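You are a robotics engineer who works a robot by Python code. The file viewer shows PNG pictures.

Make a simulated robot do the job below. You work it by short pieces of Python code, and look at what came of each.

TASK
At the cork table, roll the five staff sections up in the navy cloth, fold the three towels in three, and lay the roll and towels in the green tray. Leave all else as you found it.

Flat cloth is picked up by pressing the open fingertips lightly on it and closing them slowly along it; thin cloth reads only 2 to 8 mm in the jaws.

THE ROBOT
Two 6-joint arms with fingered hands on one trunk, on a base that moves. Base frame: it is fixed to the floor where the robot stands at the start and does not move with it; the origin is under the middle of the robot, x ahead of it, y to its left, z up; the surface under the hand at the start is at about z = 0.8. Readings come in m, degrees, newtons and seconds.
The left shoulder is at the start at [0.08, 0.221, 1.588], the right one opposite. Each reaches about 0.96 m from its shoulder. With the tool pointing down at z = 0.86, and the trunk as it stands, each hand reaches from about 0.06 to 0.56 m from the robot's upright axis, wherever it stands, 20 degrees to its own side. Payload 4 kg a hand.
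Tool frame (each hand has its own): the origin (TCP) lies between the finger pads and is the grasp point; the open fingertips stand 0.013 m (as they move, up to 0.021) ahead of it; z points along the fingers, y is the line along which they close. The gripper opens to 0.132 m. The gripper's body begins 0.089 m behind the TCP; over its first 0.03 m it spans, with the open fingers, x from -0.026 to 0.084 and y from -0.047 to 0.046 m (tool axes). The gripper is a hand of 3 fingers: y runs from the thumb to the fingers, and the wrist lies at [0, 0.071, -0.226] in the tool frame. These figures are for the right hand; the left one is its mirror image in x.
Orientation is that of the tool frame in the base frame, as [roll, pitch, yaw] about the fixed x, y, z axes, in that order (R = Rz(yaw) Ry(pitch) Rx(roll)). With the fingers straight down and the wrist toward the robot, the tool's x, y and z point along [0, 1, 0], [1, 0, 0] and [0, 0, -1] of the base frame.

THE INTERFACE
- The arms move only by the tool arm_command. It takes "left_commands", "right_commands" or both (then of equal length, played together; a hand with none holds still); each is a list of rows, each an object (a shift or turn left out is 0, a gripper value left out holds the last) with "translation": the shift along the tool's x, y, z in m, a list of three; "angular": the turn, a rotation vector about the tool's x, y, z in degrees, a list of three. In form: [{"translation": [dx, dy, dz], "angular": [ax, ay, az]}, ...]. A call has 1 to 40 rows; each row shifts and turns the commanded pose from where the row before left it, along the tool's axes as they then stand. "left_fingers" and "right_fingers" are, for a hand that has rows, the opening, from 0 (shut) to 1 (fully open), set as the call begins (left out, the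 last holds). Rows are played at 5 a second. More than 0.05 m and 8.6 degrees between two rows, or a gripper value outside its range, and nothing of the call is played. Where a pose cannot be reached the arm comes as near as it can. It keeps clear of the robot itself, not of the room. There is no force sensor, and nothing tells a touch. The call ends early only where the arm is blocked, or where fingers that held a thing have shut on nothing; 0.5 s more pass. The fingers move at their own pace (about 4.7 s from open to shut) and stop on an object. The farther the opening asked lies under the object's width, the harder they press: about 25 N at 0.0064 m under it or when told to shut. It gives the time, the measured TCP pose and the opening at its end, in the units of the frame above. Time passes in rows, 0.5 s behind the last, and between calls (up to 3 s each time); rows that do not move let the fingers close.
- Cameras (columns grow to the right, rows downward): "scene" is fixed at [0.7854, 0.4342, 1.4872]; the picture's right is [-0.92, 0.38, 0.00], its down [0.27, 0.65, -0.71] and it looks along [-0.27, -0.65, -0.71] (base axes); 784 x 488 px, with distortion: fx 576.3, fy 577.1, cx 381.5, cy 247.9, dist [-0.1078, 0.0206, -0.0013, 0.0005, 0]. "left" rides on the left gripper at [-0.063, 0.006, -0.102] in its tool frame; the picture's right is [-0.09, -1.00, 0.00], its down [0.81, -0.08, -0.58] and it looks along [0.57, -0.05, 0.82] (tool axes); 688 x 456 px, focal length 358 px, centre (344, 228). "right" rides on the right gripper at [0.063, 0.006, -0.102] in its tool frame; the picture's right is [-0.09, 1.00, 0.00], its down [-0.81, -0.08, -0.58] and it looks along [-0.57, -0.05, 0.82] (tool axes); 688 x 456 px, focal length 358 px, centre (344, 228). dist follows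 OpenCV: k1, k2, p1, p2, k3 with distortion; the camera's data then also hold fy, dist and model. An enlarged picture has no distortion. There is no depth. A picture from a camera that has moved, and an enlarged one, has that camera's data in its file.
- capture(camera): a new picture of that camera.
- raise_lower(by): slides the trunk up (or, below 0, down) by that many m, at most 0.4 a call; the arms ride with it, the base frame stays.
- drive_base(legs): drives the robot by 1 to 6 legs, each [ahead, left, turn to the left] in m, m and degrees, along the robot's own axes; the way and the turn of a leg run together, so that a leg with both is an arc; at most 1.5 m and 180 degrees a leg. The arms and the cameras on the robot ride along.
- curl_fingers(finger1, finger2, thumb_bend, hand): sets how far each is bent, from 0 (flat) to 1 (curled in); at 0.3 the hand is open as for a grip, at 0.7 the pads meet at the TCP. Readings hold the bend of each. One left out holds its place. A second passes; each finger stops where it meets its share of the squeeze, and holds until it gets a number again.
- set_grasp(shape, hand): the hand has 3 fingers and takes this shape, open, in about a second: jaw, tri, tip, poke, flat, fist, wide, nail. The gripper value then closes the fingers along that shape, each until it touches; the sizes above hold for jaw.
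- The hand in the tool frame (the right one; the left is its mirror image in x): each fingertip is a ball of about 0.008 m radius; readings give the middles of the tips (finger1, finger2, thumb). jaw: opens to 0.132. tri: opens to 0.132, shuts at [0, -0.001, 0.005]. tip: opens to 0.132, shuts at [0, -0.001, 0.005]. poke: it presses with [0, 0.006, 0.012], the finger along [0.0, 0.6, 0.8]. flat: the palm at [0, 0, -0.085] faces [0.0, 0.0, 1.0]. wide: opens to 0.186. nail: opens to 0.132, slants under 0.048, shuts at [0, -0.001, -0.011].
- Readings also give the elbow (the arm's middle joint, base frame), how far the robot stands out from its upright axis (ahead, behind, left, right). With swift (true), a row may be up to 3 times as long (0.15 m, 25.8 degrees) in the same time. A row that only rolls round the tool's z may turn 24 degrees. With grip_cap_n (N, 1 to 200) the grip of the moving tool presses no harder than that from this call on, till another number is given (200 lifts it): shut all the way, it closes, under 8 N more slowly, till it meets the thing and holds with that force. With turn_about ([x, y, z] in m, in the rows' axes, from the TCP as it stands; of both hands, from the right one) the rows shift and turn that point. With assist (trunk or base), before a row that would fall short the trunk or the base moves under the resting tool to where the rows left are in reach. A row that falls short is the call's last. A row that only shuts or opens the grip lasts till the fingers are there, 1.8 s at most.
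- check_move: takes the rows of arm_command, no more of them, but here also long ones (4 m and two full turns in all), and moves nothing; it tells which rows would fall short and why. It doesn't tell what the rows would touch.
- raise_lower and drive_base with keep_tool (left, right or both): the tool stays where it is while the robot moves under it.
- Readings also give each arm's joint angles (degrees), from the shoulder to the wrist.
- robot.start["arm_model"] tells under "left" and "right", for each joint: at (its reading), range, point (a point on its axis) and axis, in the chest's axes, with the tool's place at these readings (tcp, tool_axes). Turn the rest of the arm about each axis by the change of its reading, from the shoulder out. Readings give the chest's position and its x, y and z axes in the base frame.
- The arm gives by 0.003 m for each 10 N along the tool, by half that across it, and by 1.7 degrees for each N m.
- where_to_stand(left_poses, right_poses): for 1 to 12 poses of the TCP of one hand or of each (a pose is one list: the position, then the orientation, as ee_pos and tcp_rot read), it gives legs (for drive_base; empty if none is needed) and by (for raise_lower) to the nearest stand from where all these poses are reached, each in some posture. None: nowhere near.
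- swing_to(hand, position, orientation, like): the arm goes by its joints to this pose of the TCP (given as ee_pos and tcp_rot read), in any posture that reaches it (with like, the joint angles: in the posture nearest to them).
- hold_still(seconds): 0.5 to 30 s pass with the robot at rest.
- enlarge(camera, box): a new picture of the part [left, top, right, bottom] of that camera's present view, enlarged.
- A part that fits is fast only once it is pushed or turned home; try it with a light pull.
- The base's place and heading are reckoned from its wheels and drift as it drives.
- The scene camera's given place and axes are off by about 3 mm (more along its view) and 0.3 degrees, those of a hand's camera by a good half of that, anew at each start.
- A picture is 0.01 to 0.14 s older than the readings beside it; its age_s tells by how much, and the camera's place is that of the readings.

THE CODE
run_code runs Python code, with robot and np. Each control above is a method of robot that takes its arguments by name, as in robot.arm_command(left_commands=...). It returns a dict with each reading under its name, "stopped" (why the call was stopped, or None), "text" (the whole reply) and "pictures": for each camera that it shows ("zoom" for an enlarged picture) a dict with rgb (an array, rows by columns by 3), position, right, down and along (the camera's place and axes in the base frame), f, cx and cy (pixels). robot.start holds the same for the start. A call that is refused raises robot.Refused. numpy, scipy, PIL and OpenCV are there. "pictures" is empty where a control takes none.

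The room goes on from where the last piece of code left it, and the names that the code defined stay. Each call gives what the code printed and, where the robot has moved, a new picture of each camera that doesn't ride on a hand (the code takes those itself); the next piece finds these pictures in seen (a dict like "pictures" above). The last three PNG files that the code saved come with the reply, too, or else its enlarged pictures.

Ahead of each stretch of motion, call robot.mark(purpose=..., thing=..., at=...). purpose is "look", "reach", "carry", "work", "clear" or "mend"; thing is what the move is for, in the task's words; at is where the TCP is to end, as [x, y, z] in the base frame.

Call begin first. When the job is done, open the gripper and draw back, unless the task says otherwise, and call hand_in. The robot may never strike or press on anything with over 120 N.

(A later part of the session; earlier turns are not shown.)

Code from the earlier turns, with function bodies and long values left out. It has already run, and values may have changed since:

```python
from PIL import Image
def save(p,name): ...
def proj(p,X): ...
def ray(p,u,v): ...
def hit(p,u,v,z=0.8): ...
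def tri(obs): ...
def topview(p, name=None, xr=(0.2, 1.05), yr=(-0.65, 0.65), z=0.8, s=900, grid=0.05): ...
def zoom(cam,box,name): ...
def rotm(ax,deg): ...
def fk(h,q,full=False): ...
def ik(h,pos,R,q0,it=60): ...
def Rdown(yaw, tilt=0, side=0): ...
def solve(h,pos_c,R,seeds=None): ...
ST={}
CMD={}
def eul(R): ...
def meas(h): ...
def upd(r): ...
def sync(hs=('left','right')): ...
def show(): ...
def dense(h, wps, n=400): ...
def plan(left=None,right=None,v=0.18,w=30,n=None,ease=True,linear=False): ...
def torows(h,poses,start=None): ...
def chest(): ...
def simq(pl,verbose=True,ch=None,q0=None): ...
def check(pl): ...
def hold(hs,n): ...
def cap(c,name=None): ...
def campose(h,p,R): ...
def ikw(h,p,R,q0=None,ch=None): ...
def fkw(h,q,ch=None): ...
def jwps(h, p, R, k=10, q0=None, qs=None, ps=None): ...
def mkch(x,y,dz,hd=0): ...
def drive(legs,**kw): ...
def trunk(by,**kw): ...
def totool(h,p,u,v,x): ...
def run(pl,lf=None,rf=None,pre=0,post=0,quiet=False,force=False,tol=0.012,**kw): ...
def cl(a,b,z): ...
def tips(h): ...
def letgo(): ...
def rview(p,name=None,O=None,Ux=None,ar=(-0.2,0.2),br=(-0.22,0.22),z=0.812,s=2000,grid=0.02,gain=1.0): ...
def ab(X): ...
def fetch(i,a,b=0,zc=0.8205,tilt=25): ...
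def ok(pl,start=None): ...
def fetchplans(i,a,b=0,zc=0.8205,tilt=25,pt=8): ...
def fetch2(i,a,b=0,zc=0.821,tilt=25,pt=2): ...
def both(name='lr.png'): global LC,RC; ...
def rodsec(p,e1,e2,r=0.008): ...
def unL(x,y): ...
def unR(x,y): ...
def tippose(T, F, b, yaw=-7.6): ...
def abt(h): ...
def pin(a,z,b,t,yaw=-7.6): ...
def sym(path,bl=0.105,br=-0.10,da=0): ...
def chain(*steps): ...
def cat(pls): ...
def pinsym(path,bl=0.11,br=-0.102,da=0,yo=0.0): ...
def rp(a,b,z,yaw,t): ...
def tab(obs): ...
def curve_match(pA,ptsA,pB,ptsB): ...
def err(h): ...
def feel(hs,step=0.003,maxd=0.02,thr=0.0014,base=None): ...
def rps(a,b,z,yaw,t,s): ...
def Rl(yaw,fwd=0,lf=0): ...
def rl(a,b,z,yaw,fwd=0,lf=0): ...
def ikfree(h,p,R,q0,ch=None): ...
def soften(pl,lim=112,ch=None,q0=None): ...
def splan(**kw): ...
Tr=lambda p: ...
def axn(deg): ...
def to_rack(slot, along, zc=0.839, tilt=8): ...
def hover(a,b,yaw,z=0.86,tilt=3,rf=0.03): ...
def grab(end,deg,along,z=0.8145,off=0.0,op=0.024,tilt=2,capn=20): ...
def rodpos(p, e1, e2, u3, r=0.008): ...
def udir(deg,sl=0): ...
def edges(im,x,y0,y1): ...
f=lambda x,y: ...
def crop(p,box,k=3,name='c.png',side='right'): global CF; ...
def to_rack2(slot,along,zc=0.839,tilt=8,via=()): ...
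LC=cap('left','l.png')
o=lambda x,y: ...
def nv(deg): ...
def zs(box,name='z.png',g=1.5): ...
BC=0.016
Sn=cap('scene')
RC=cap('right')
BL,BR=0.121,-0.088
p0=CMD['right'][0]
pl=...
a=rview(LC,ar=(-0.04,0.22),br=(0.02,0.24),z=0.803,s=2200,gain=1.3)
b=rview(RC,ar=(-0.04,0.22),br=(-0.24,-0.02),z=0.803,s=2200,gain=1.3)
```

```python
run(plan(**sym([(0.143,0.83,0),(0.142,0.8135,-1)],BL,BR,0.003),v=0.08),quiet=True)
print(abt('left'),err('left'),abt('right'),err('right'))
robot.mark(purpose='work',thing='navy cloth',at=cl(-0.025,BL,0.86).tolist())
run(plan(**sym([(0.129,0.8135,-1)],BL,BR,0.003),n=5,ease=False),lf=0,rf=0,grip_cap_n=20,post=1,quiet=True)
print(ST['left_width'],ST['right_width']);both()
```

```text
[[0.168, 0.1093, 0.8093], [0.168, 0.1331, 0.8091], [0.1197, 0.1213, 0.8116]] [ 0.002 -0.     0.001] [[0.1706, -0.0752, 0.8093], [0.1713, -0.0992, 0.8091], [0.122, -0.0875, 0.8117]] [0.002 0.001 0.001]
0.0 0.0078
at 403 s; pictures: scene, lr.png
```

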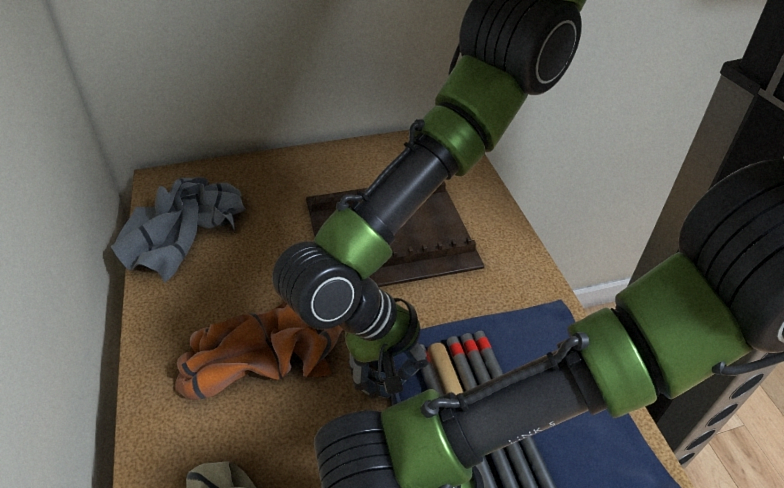

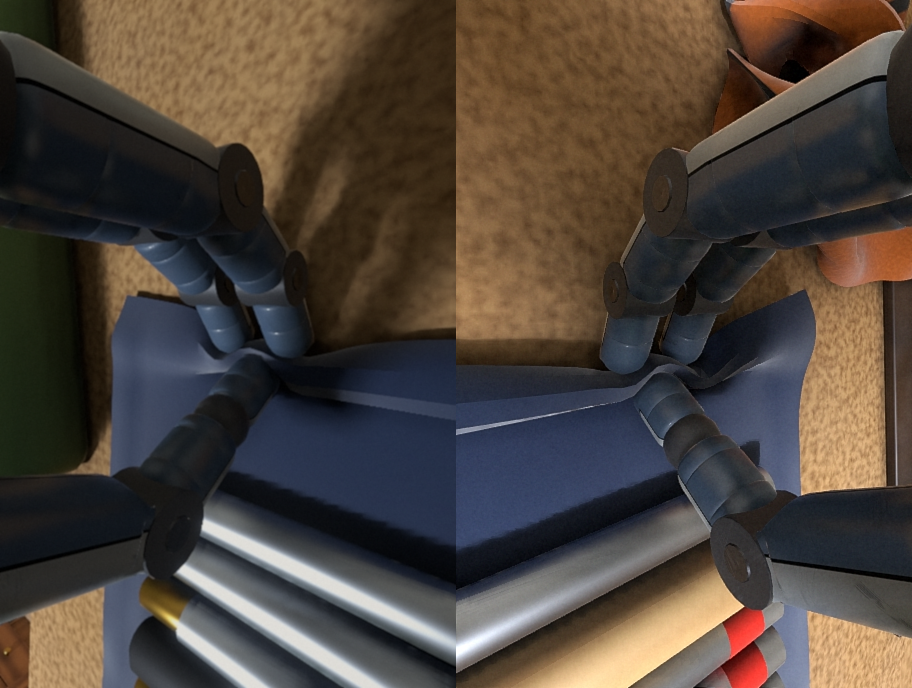

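```python
path=[(0.123,0.824,2),(0.108,0.843,6),(0.082,0.858,12),(0.055,0.863,20),(0.028,0.861,27),(0.0,0.853,34)]
pl=plan(left=[pin(a,z,BL,t) for a,z,t in path],right=[pin(a+0.002,z,BR,t) for a,z,t in path],v=0.08,w=25)
run(pl);both()
zs([330,290,640,488])
```

```text
t 407.0 stopped None base [0.1813, 0.1057, 0.2] chest z 1.5583
  left [0.516 0.279 0.859] [146.0, 0.1, 82.5] w 0.0 q [-12.1, -25.6, 0.0, 102.0, 0.6, -82.3, 4.2] err [1.1 0.3 0.4]
  right [0.49  0.071 0.859] [146.0, 0.0, 82.3] w 0.0068 q [-49.6, -17.2, 0.0, 96.1, 5.1, -82.1, 56.7] err [ 0.9 -0.1  0.1]
at 407 s; pictures: scene, lr.png, z.png
```

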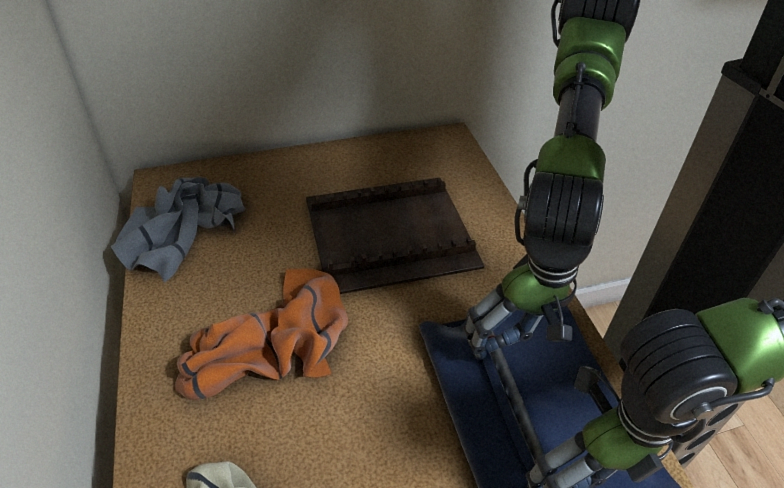

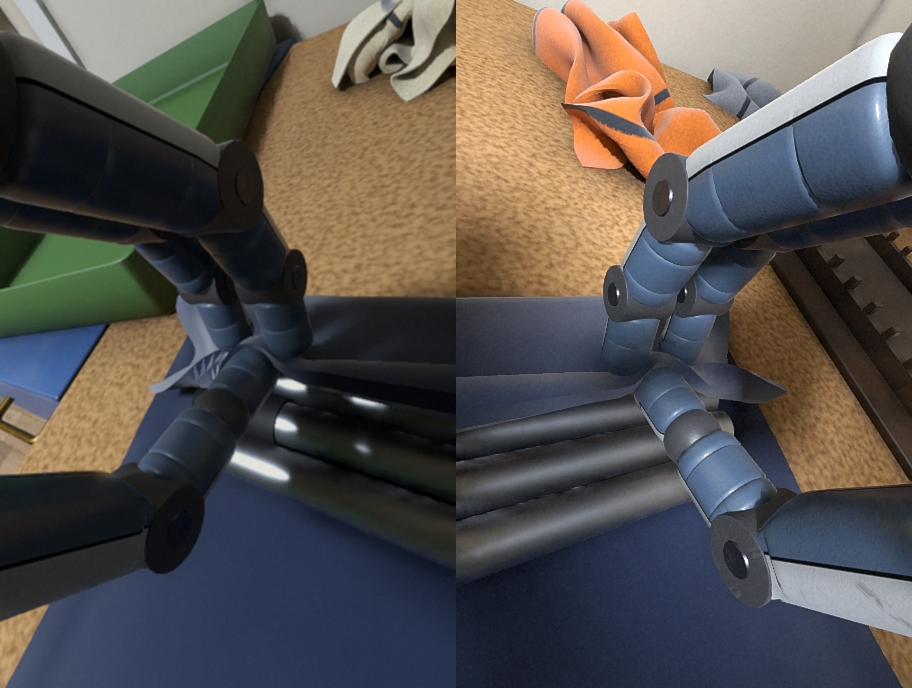

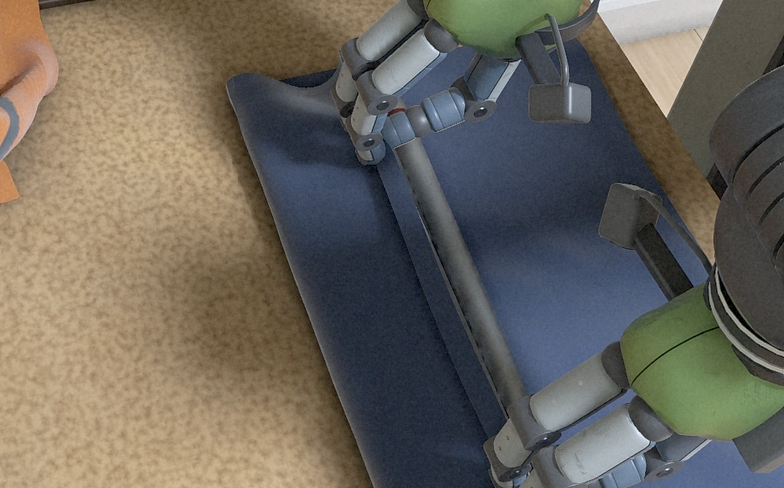

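```python
Sn=cap('scene');rview(Sn,'v1.png',ar=(-0.22,0.14),br=(-0.22,0.12),s=2200,z=0.815,gain=1.6,grid=0.01)
print(rodsec(RC,unR(470,528),unR(470,572),0.0083),rodsec(RC,unR(470,460),unR(470,518),0.0083))
```

```text
[-0.024  0.751] [-0.016  0.816]
at 407 s; pictures: v1.png
```

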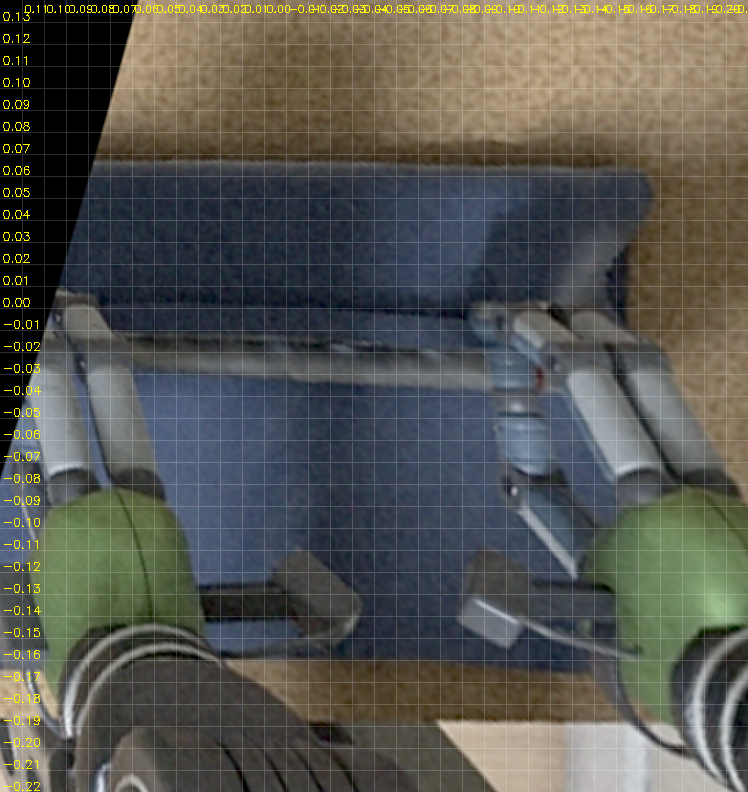

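```python
run(plan(left=[pin(-0.011,0.848,BL,35)],right=[pin(-0.010,0.849,BR,35)],n=3),quiet=True)
robot.mark(purpose='clear',thing='navy cloth',at=cl(-0.04,BL,0.875).tolist())
path=[(-0.016,0.851,33),(-0.034,0.855,25),(-0.042,0.874,18)]
pl=plan(left=[pin(a,z,BL,t) for a,z,t in path],right=[pin(a,z,BR,t) for a,z,t in path],n=7)
run(pl,lf=0.045,rf=0.045,pre=1,quiet=True)
robot.mark(purpose='reach',thing='navy cloth and staff sections',at=cl(0.008,BL,0.8185).tolist())
run(plan(**sym([(-0.012,0.878,12),(0.008,0.86,7)],BL-0.003,BR+0.002),n=9),lf=0.125,rf=0.125,quiet=True)
both()
a=rview(LC,ar=(-0.1,0.12),br=(0.02,0.24),z=0.815,s=2200,gain=1.4,grid=0.01);b=rview(RC,ar=(-0.1,0.12),br=(-0.22,0.0),z=0.815,s=2200,gain=1.4,grid=0.01)
Image.fromarray(np.hstack([a[:480],b[:480]])).save('tl.png');print(abt('left'),abt('right'))
```

```text
[[0.0799, 0.106, 0.8641], [0.0801, 0.1298, 0.8643], [-0.062, 0.1178, 0.8477]] [[0.0793, -0.0737, 0.8637], [0.079, -0.0985, 0.8646], [-0.0622, -0.0863, 0.8471]]
at 413 s; pictures: scene, lr.png, tl.png
```

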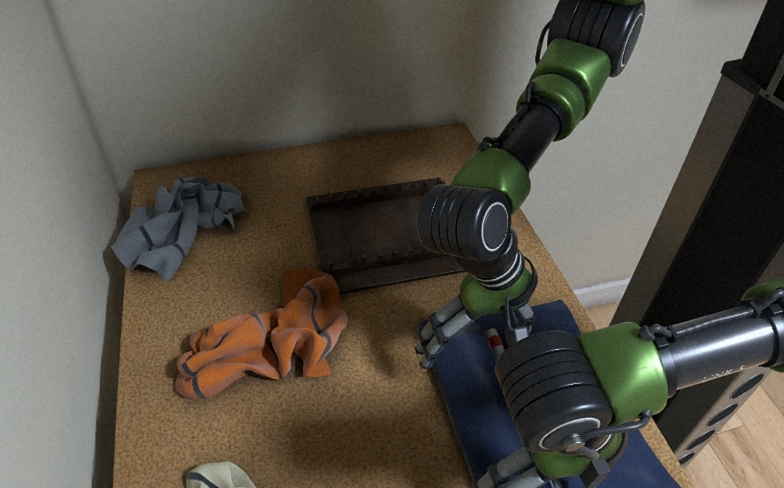

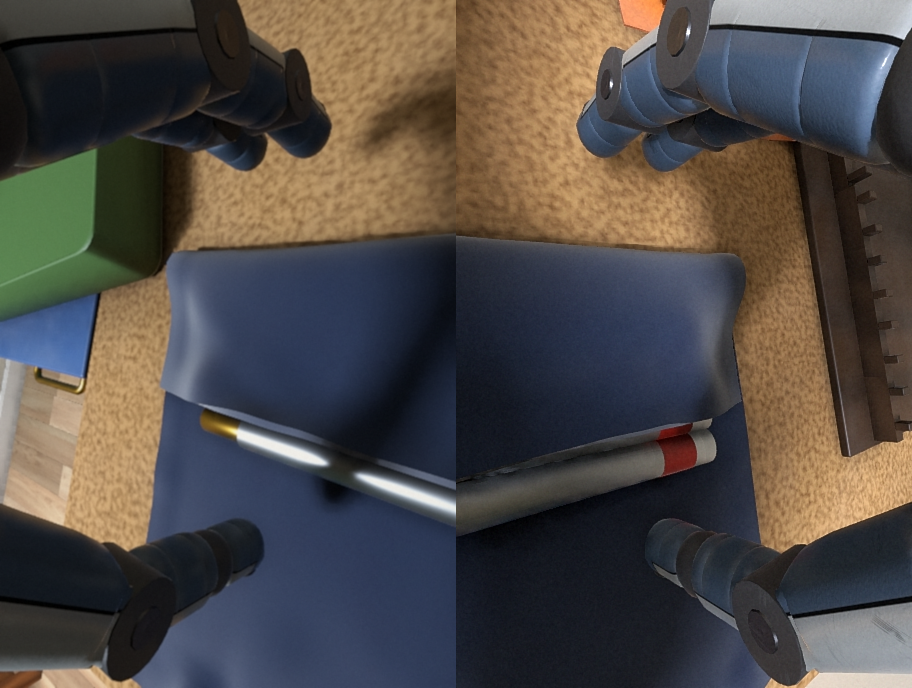

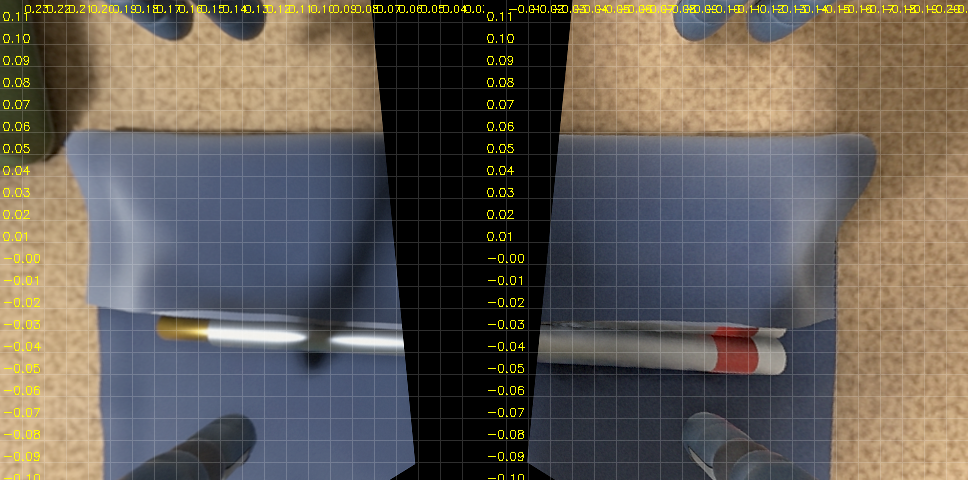

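```python
run(plan(**sym([(0.007,0.838,3),(0.007,0.8185,0)],BL-0.003,BR+0.002),n=5),quiet=True);print(abt('left'),abt('right'))
robot.mark(purpose='work',thing='navy cloth and staff sections',at=cl(0.03,BL,0.8175).tolist())
run(plan(**sym([(0.029,0.8175,0)],BL-0.003,BR+0.002),n=9,ease=False),lf=0.054,rf=0.054,grip_cap_n=14,post=1);print(abt('left'),abt('right'))
both();zs([330,270,640,488])
```

```text
[[0.0786, 0.106, 0.8145], [0.0789, 0.1298, 0.8148], [-0.0642, 0.1178, 0.8148]] [[0.0782, -0.0733, 0.8136], [0.078, -0.0981, 0.8145], [-0.0643, -0.0861, 0.8146]]
t 418.2 stopped None base [0.1814, 0.1057, 0.2] chest z 1.5583
  left [0.544 0.272 0.818] [179.9, -0.2, 82.4] w 0.0538 q [-10.9, 1.2, 0.0, 71.2, 1.9, -112.2, 3.2] err [0.1 0.1 0.5]
  right [0.519 0.07  0.819] [179.7, 0.1, 82.5] w 0.05 q [-27.8, 2.6, 0.0, 69.8, 22.6, -105.1, 35.1] err [ 2.  -0.1  1.7]
[[0.0578, 0.1065, 0.8127], [0.0584, 0.1297, 0.813], [-0.0113, 0.1176, 0.8137]] [[0.0578, -0.0738, 0.8133], [0.0565, -0.098, 0.8135], [-0.0113, -0.0855, 0.815]]
at 418 s; pictures: scene, lr.png, z.png
```

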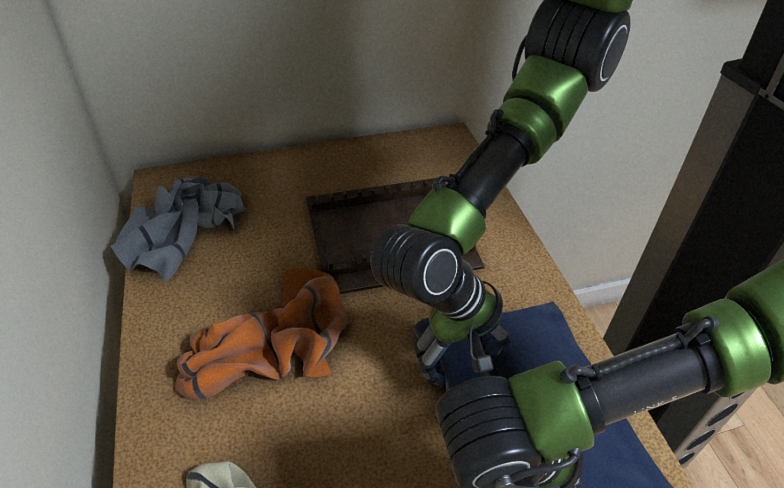

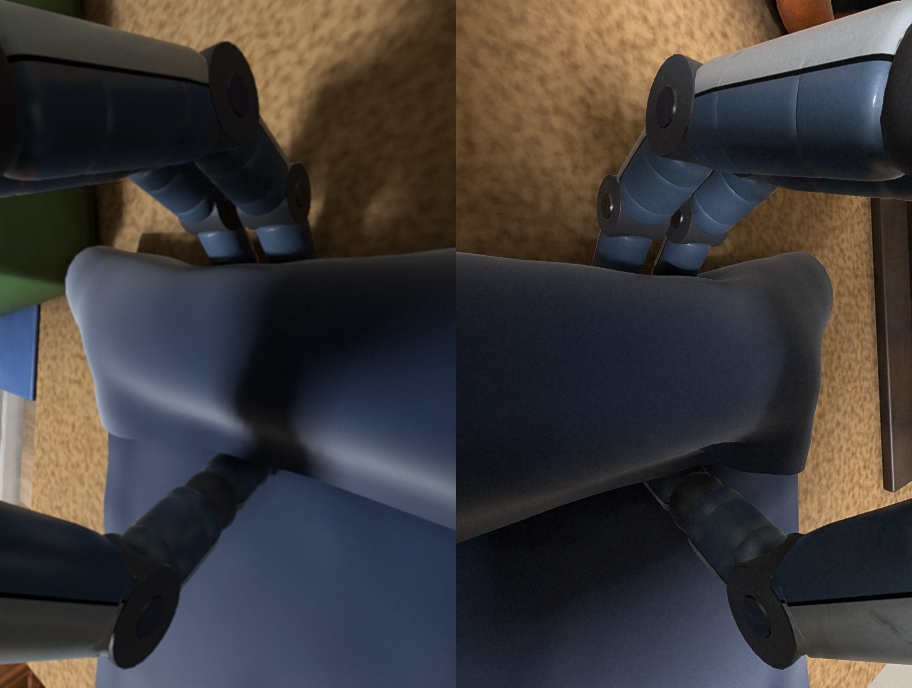

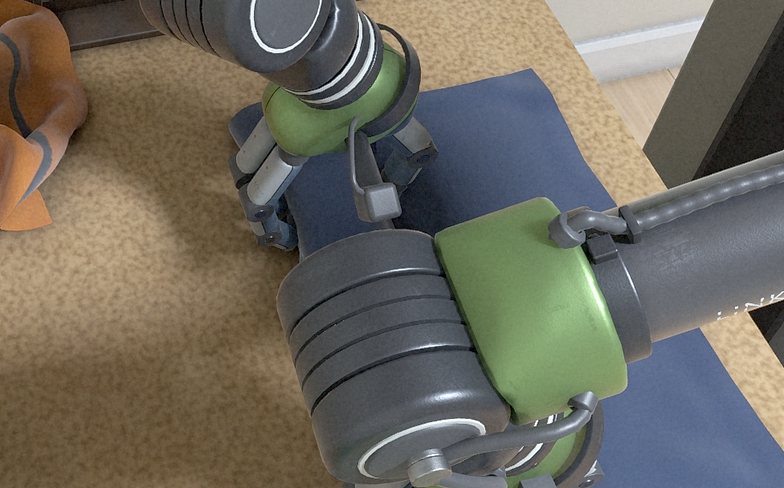

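```python
Sn=cap('scene');rview(Sn,'v1.png',ar=(-0.22,0.1),br=(-0.22,0.22),s=2000,z=0.804,gain=1.6,grid=0.01)
for px in [(553,302),(590,365),(640,448)]: print(ab(hit(Sn,*px,0.804)).round(3))
# offset scene -> hand frame from the right fingertips and the rack
print(proj(Sn,tips('right')).round(1))
Zc=zoom('scene',[400,320,480,400],'z.png');print(proj(Zc,tips('right')).round(1))
```

```text
[-0.155 -0.167  0.804]
[-0.154 -0.048  0.804]
[-0.155  0.085  0.804]
[[443.4 381. ]
 [438.6 366.2]
 [487.8 361.9]]
[[411.6 370.4]
 [382.2 279.7]
 [680.1 256. ]]
at 418 s; pictures: v1.png, z.png
```

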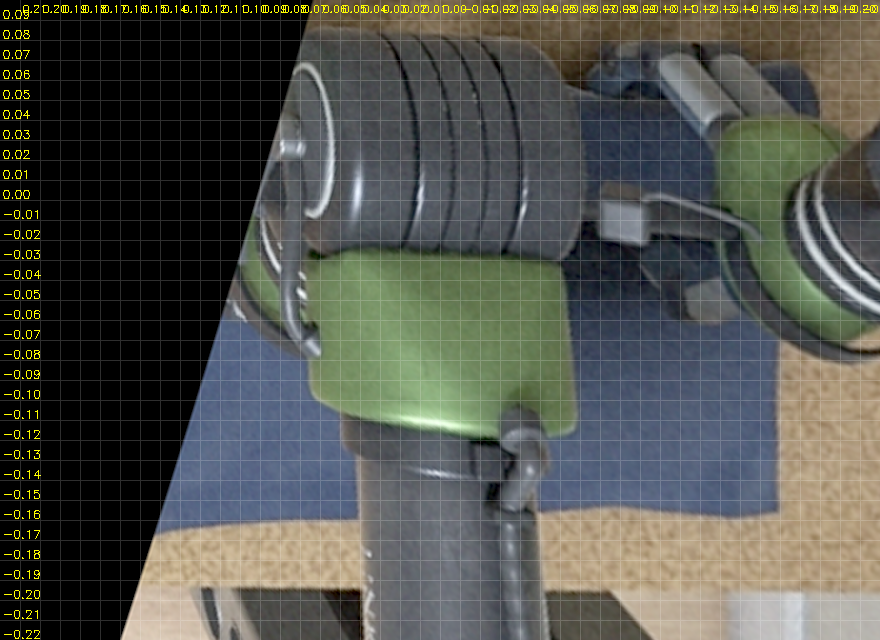

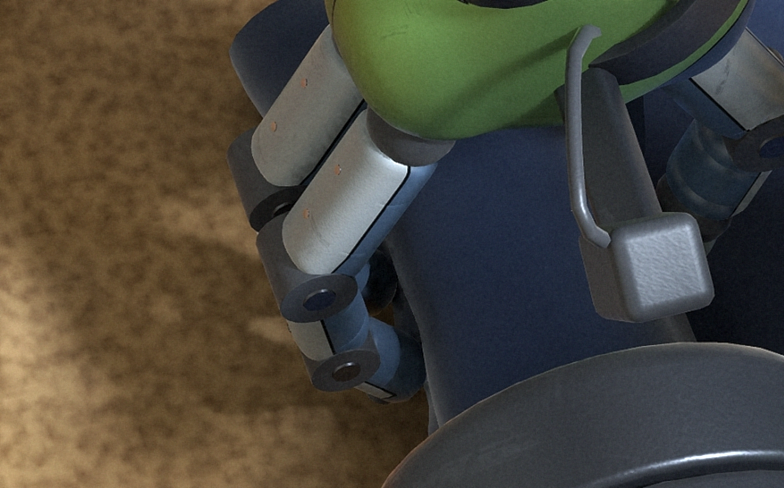

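```python
robot.mark(purpose='reach',thing='navy cloth',at=cl(-0.156,BL,0.8135).tolist())
st=[dict(**sym([(0.022,0.82,0),(0.018,0.822,1)],BL-0.003,BR+0.002),n=3,ease=False),
 dict(**sym([(0.017,0.842,3),(0.014,0.878,11)],BL-0.003,BR+0.002),n=4),
 dict(**sym([(-0.05,0.885,12),(-0.125,0.862,7),(-0.155,0.835,4)],BL,BR,0.007),v=0.2)]
PL=chain(*st);ext=dict(**sym([(-0.156,0.8135,3.5)],BL,BR,0.007));print(ok(cat(PL+[{h:ext[h] for h in ext}])))
run(PL[0],lf=0.082,rf=0.082,quiet=True);both('a.png')
run(PL[1],quiet=True)
run(PL[2],lf=0.032,rf=0.032,quiet=True)
both()
a=rview(LC,ar=(-0.21,-0.06),br=(0.04,0.22),z=0.804,s=2500,gain=1.4,grid=0.01);b=rview(RC,ar=(-0.21,-0.06),br=(-0.19,-0.01),z=0.804,s=2500,gain=1.4,grid=0.01)
Image.fromarray(np.hstack([a[:370],b[:370]])).save('tl.png');print(abt('left'),abt('right'))
```

```text
OK
[[-0.1306, 0.1085, 0.8313], [-0.1297, 0.1333, 0.8308], [-0.179, 0.1214, 0.83]] [[-0.1231, -0.0754, 0.832], [-0.1229, -0.1, 0.8324], [-0.1728, -0.0886, 0.8297]]
at 424 s; pictures: scene, a.png, lr.png, tl.png
```

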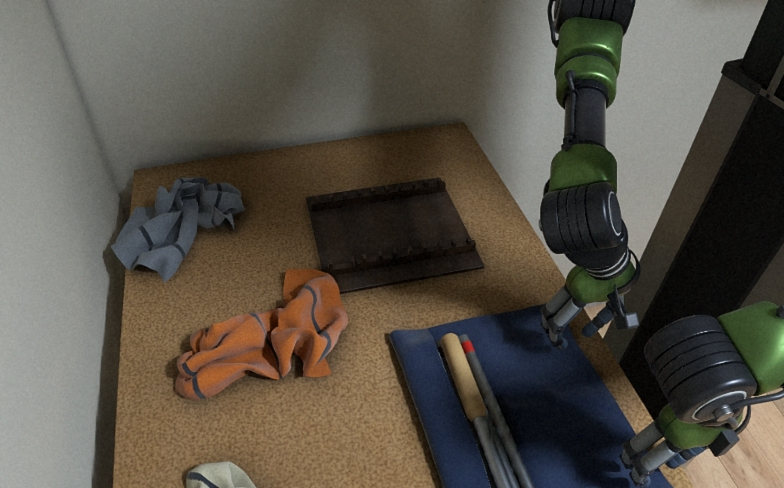

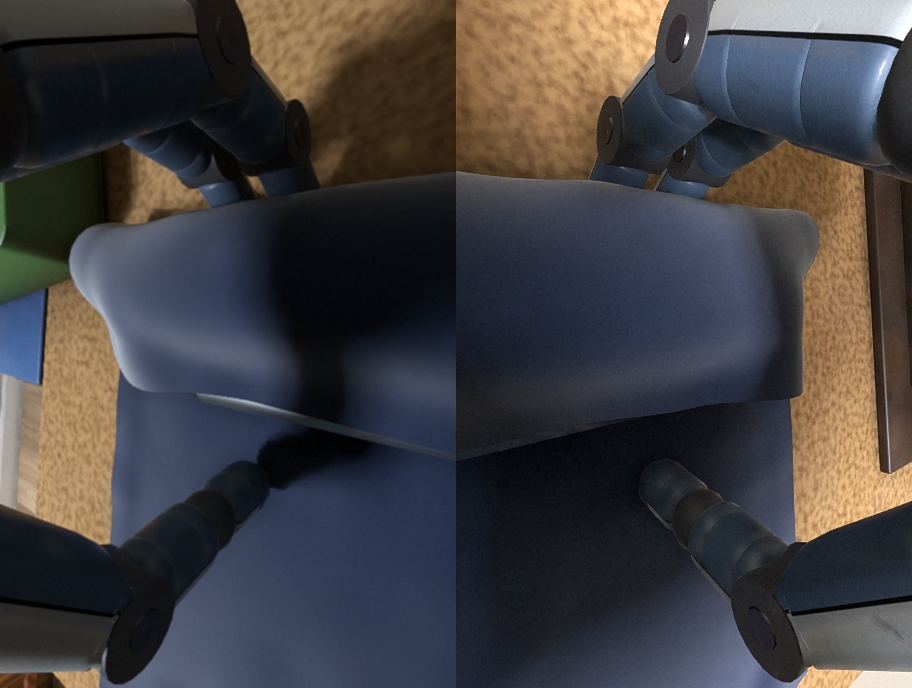

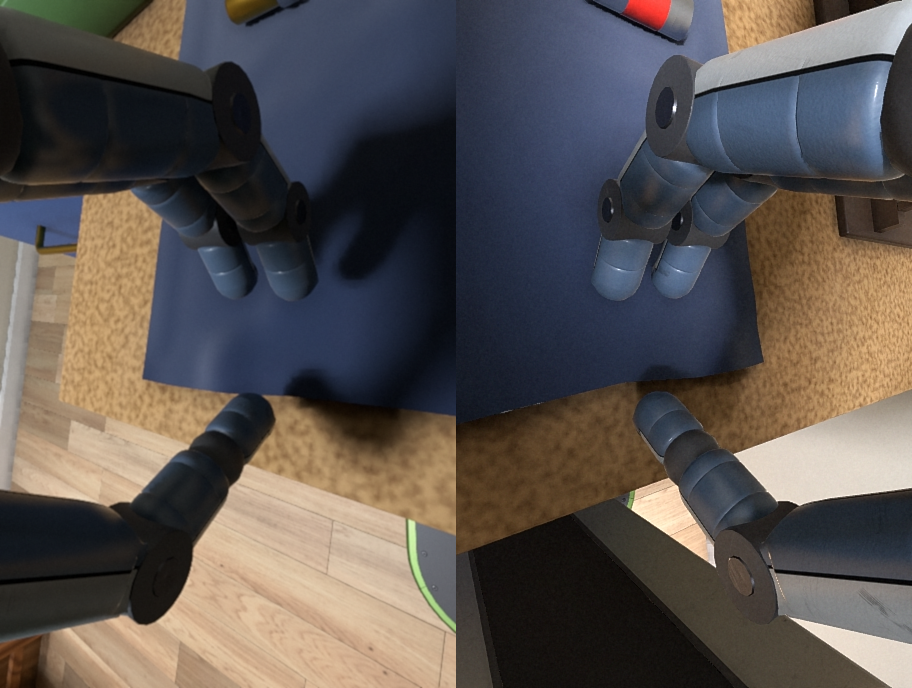

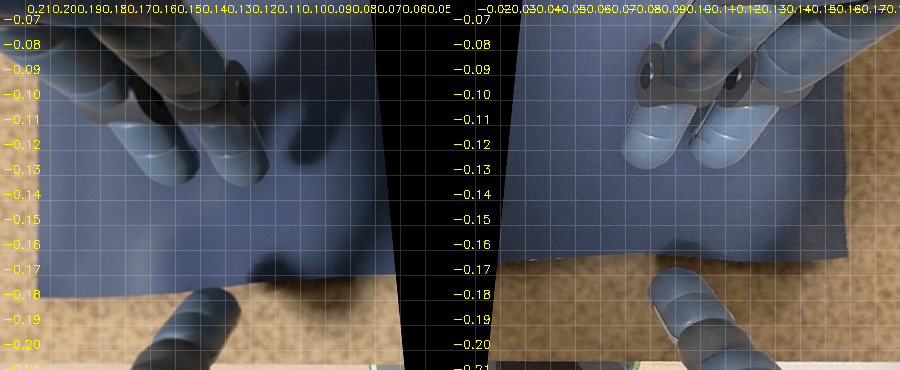

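```python
Sn=cap('scene');z=zs([360,300,620,488]);rview(z,'v1.png',ar=(-0.08,0.14),br=(-0.2,0.1),s=3000,z=0.815,gain=1.6,grid=0.01)
```

```text
at 424 s; pictures: z.png, v1.png
```

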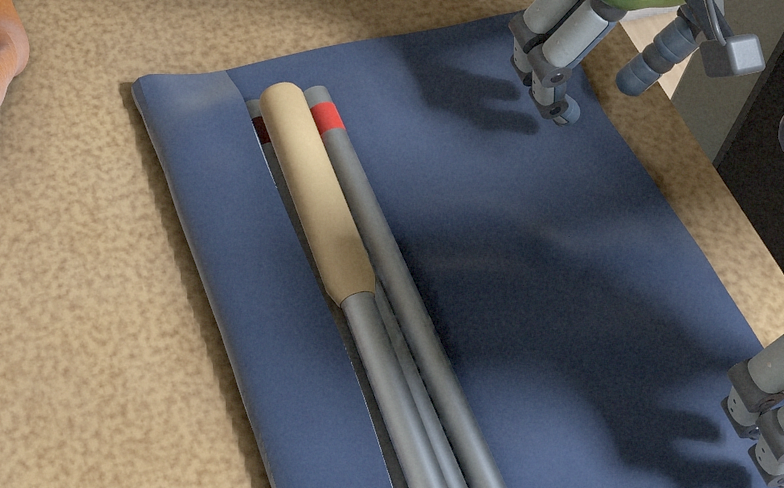

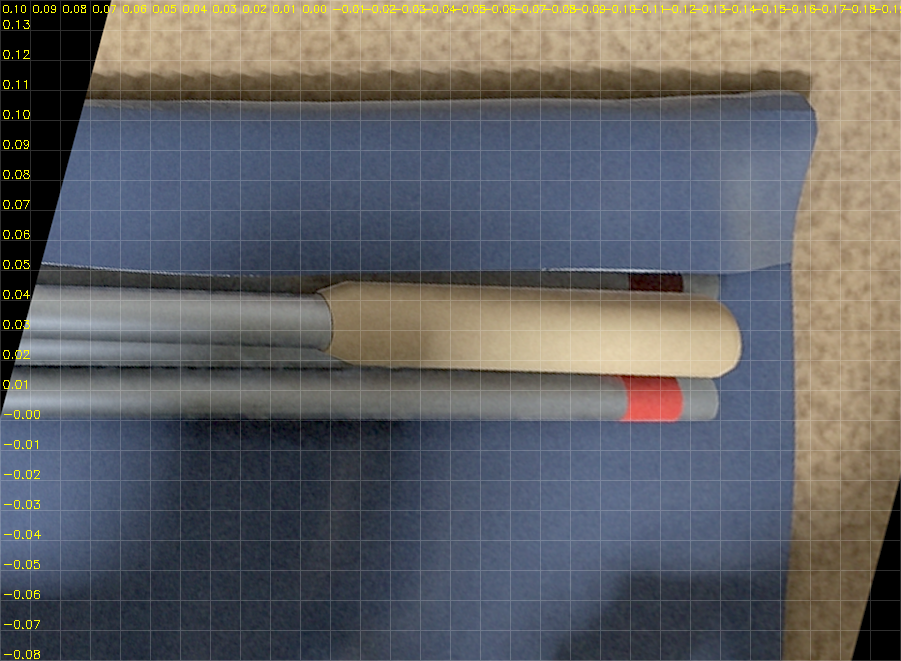

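```python
robot.mark(purpose='mend',thing='navy cloth',at=cl(0.091,BL,0.82).tolist())
pl=splan(**sym([(-0.13,0.86,8),(-0.04,0.882,12),(0.05,0.878,10),(0.091,0.855,3)],BL,BR),v=0.2)
run(pl,lf=0.03,rf=0.03,quiet=True)
both()
a=rview(LC,ar=(-0.04,0.14),br=(0.04,0.23),z=0.818,s=2500,gain=1.4,grid=0.01);b=rview(RC,ar=(-0.04,0.14),br=(-0.2,-0.01),z=0.818,s=2500,gain=1.4,grid=0.01)
Image.fromarray(np.hstack([a[:450],b[:450]])).save('tl.png');print(abt('left'),abt('right'))
```

```text
[[0.1131, 0.1084, 0.8535], [0.1149, 0.1315, 0.8535], [0.0684, 0.1198, 0.8482]] [[0.1157, -0.075, 0.8507], [0.1154, -0.0988, 0.8517], [0.0689, -0.0869, 0.8504]]
at 426 s; pictures: scene, lr.png, tl.png
```

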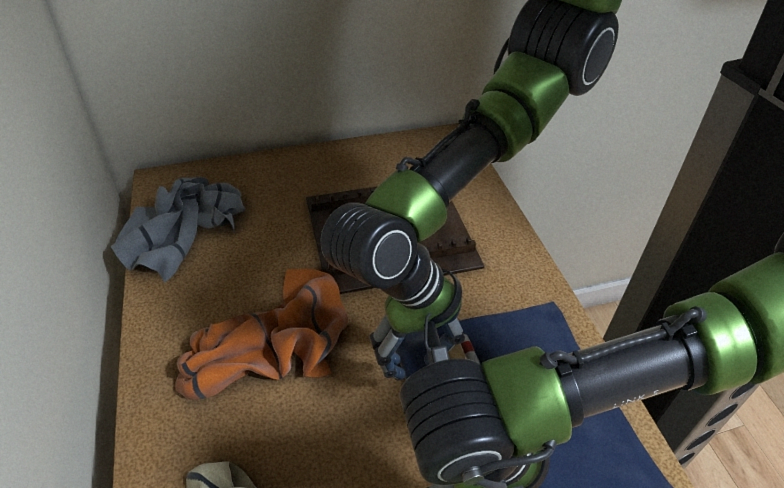

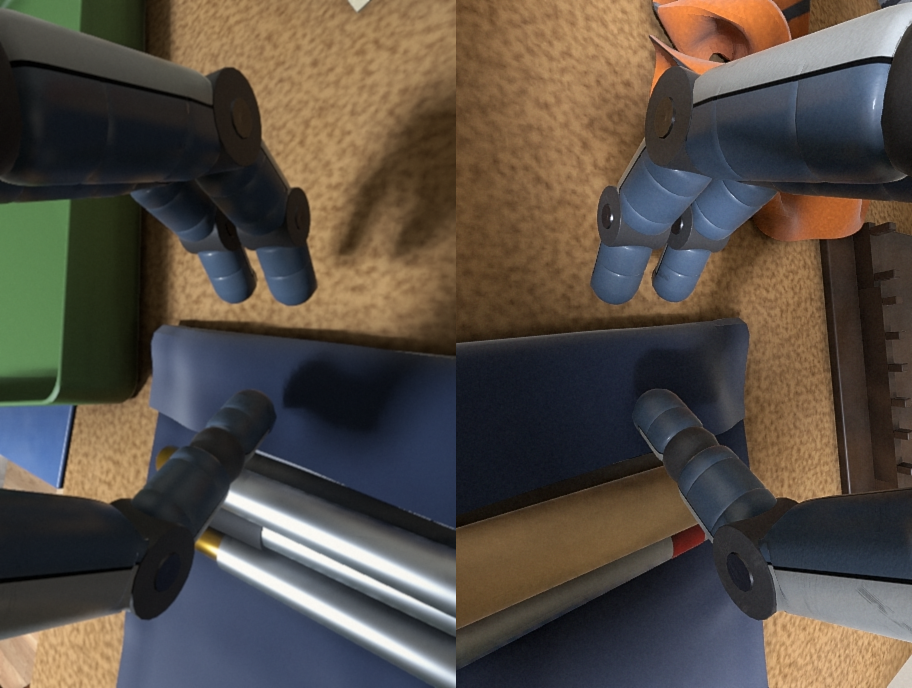

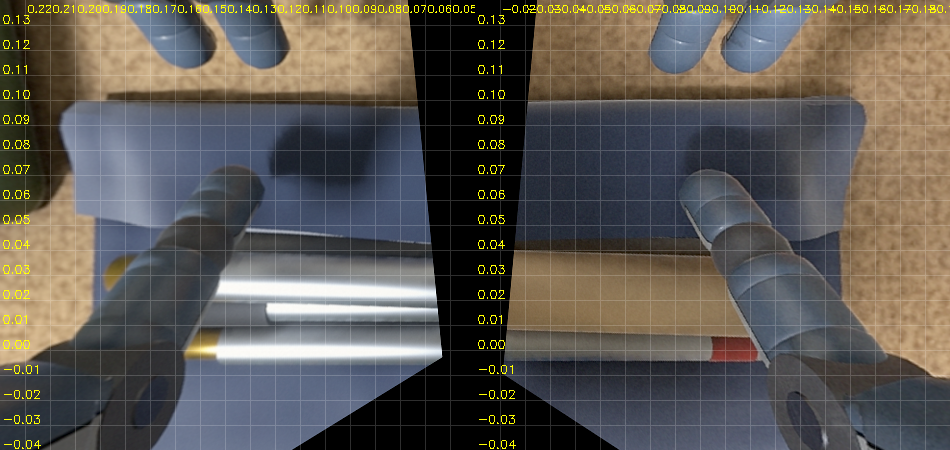

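```python
run(plan(**sym([(0.087,0.834,-1)],BL,BR,0.001),n=3),quiet=True)
print(err('left'),err('right'))
feel(['left','right'],step=0.0045,maxd=0.013,thr=0.002)
print(abt('left'),abt('right'));both()
```

```text
[ 0.001 -0.     0.001] [0.002 0.001 0.002]
{'left': (np.float64(0.8295), np.float64(2.0)), 'right': (np.float64(0.8295), np.float64(0.6))}
{'left': (np.float64(0.825), np.float64(-0.6)), 'right': (np.float64(0.825), np.float64(-1.3))}
{'left': (np.float64(0.8205), np.float64(-0.8)), 'right': (np.float64(0.8205), np.float64(-1.3))}
[[0.1081, 0.1089, 0.8159], [0.1099, 0.132, 0.8158], [0.0629, 0.1203, 0.8178]] [[0.1124, -0.0745, 0.8145], [0.1122, -0.0983, 0.8156], [0.0649, -0.0869, 0.8176]]
at 431 s; pictures: scene, lr.png
```

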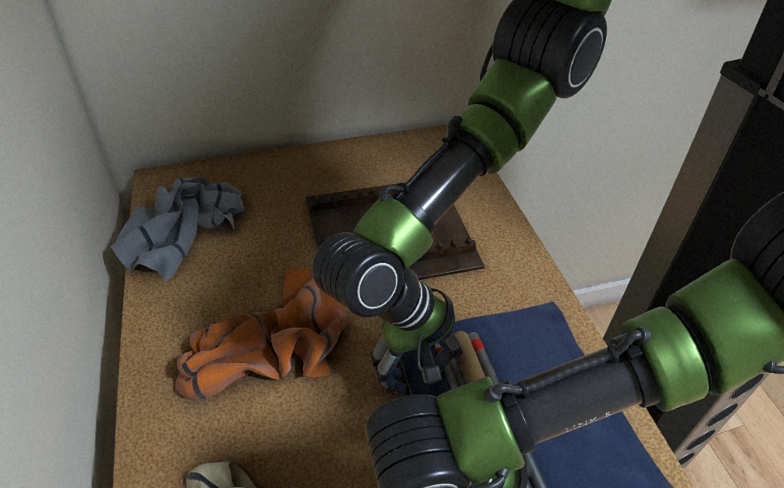

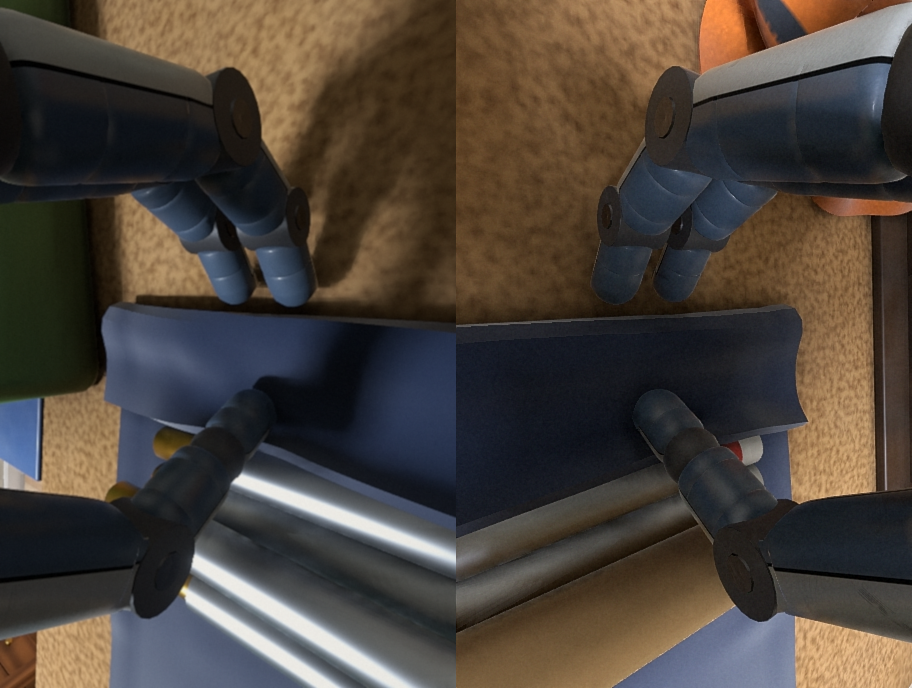

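```python
a=rview(LC,ar=(-0.06,0.12),br=(0.04,0.23),z=0.813,s=2500,gain=1.6,grid=0.01);b=rview(RC,ar=(-0.06,0.12),br=(-0.2,-0.01),z=0.813,s=2500,gain=1.6,grid=0.01)
Image.fromarray(np.hstack([a[:450],b[:450]])).save('tl.png')
z=zs([420,290,560,400])
```

```text
at 431 s; pictures: tl.png, z.png
```

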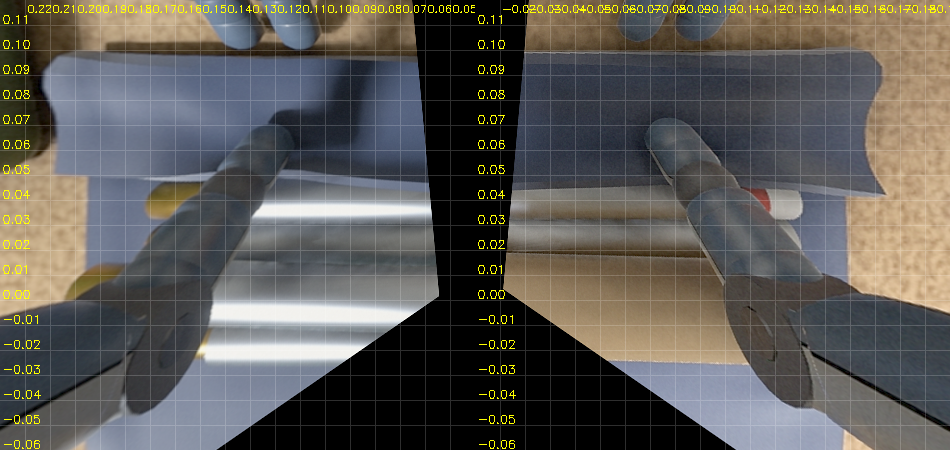

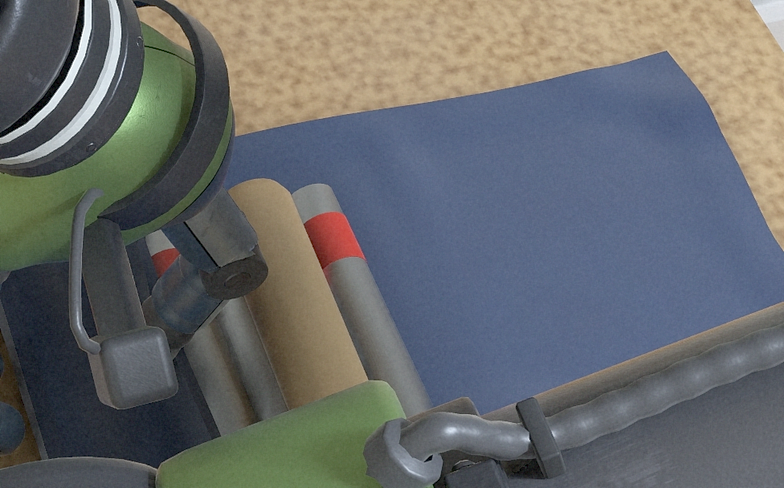

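```python
def thumbpose(a,z,b,t,op):
    R=Rdown(-7.6,t);return (cl(a,b,z)-R@np.array([0,-(op/2+0.008),0.004]),R)
path=[(0.075,0.8165,3),(0.10,0.817,8),(0.125,0.8165,11),(0.15,0.8145,13),(0.168,0.8135,14)]
pl=plan(left=[thumbpose(a,z,BL,t,0.03) for a,z,t in path],right=[thumbpose(a+0.001,z,BR,t,0.03) for a,z,t in path],v=0.08)
print(ok(pl))
robot.mark(purpose='mend',thing='navy cloth',at=pl['left'][-1][0].tolist())
run(pl,quiet=True);print(abt('left'),abt('right'));both()
```

```text
OK
[[0.2109, 0.1086, 0.8237], [0.2127, 0.1317, 0.824], [0.1676, 0.1204, 0.812]] [[0.2158, -0.0747, 0.823], [0.2154, -0.0985, 0.8239], [0.1691, -0.0869, 0.8136]]
at 433 s; pictures: scene, lr.png
```

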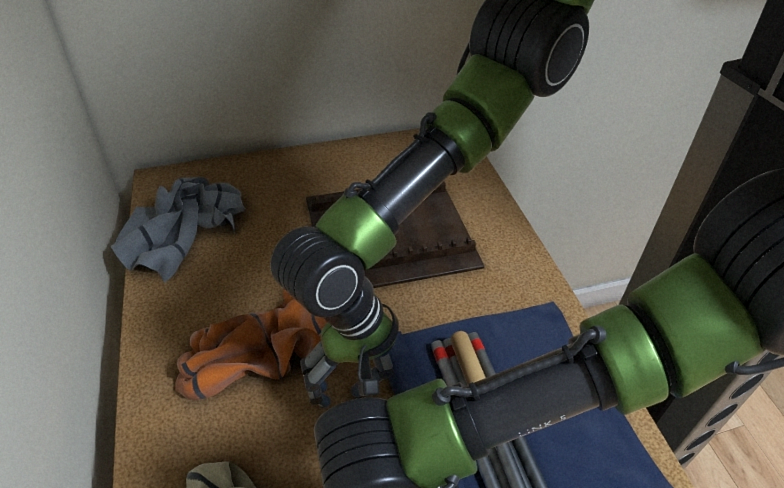

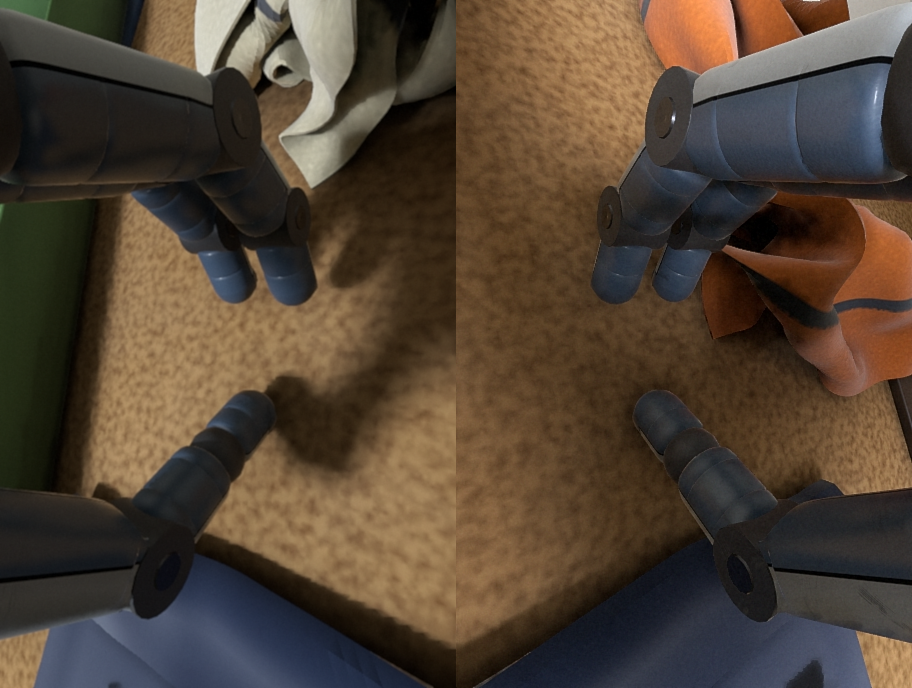

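```python
a=rview(LC,ar=(0.02,0.2),br=(0.04,0.23),z=0.81,s=2500,gain=1.6,grid=0.01);b=rview(RC,ar=(0.02,0.2),br=(-0.2,-0.01),z=0.81,s=2500,gain=1.6,grid=0.01)
Image.fromarray(np.hstack([a[:450],b[:450]])).save('tl.png')
z=zs([360,300,500,410])
```

```text
at 433 s; pictures: tl.png, z.png
```

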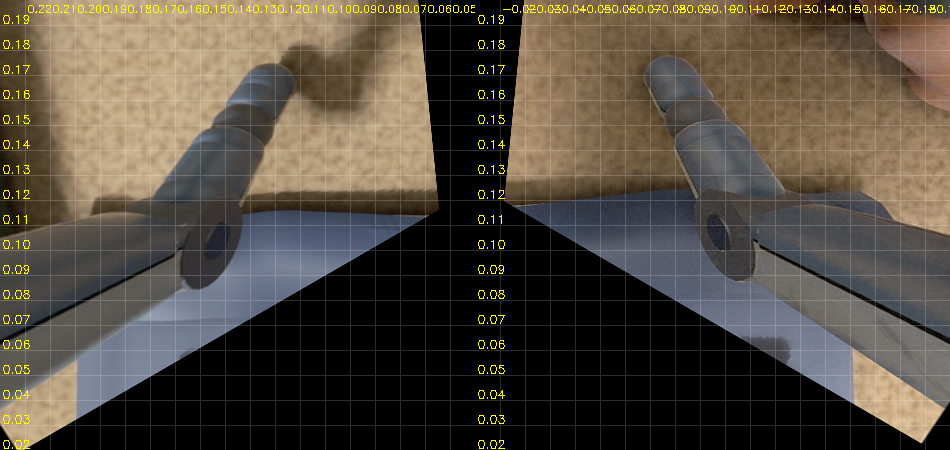

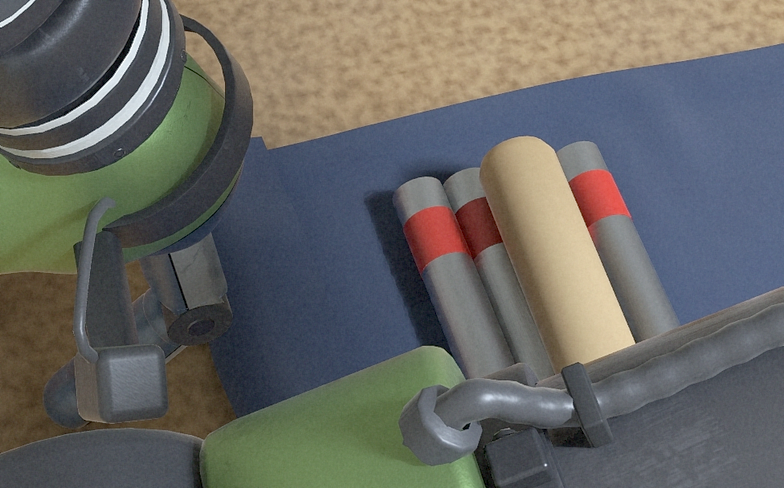

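```python
robot.mark(purpose='mend',thing='navy cloth',at=cl(0.085,BL,0.82).tolist())
pl=splan(left=[rp(0.185,BL,0.838,-7.6,11),rp(0.14,BL,0.852,-7.6,7),rp(0.086,BL,0.846,-7.6,3.5)],right=[rp(0.186,BR,0.838,-7.6,11),rp(0.145,BR,0.852,-7.6,7),rp(0.094,BR,0.846,-7.6,3.5)],v=0.15)
run(pl,lf=0.026,rf=0.026,quiet=True)
both()
a=rview(LC,ar=(0.0,0.15),br=(0.05,0.22),z=0.808,s=2800,gain=1.6,grid=0.01);b=rview(RC,ar=(0.0,0.15),br=(-0.19,-0.02),z=0.808,s=2800,gain=1.6,grid=0.01)
Image.fromarray(np.hstack([a[:420],b[:420]])).save('tl.png');print(abt('left'),abt('right'))
```

```text
[[0.1069, 0.1086, 0.843], [0.1063, 0.1321, 0.8431], [0.0644, 0.1206, 0.8395]] [[0.1158, -0.0755, 0.8421], [0.1169, -0.0991, 0.8428], [0.0746, -0.0877, 0.8393]]
at 435 s; pictures: scene, lr.png, tl.png
```

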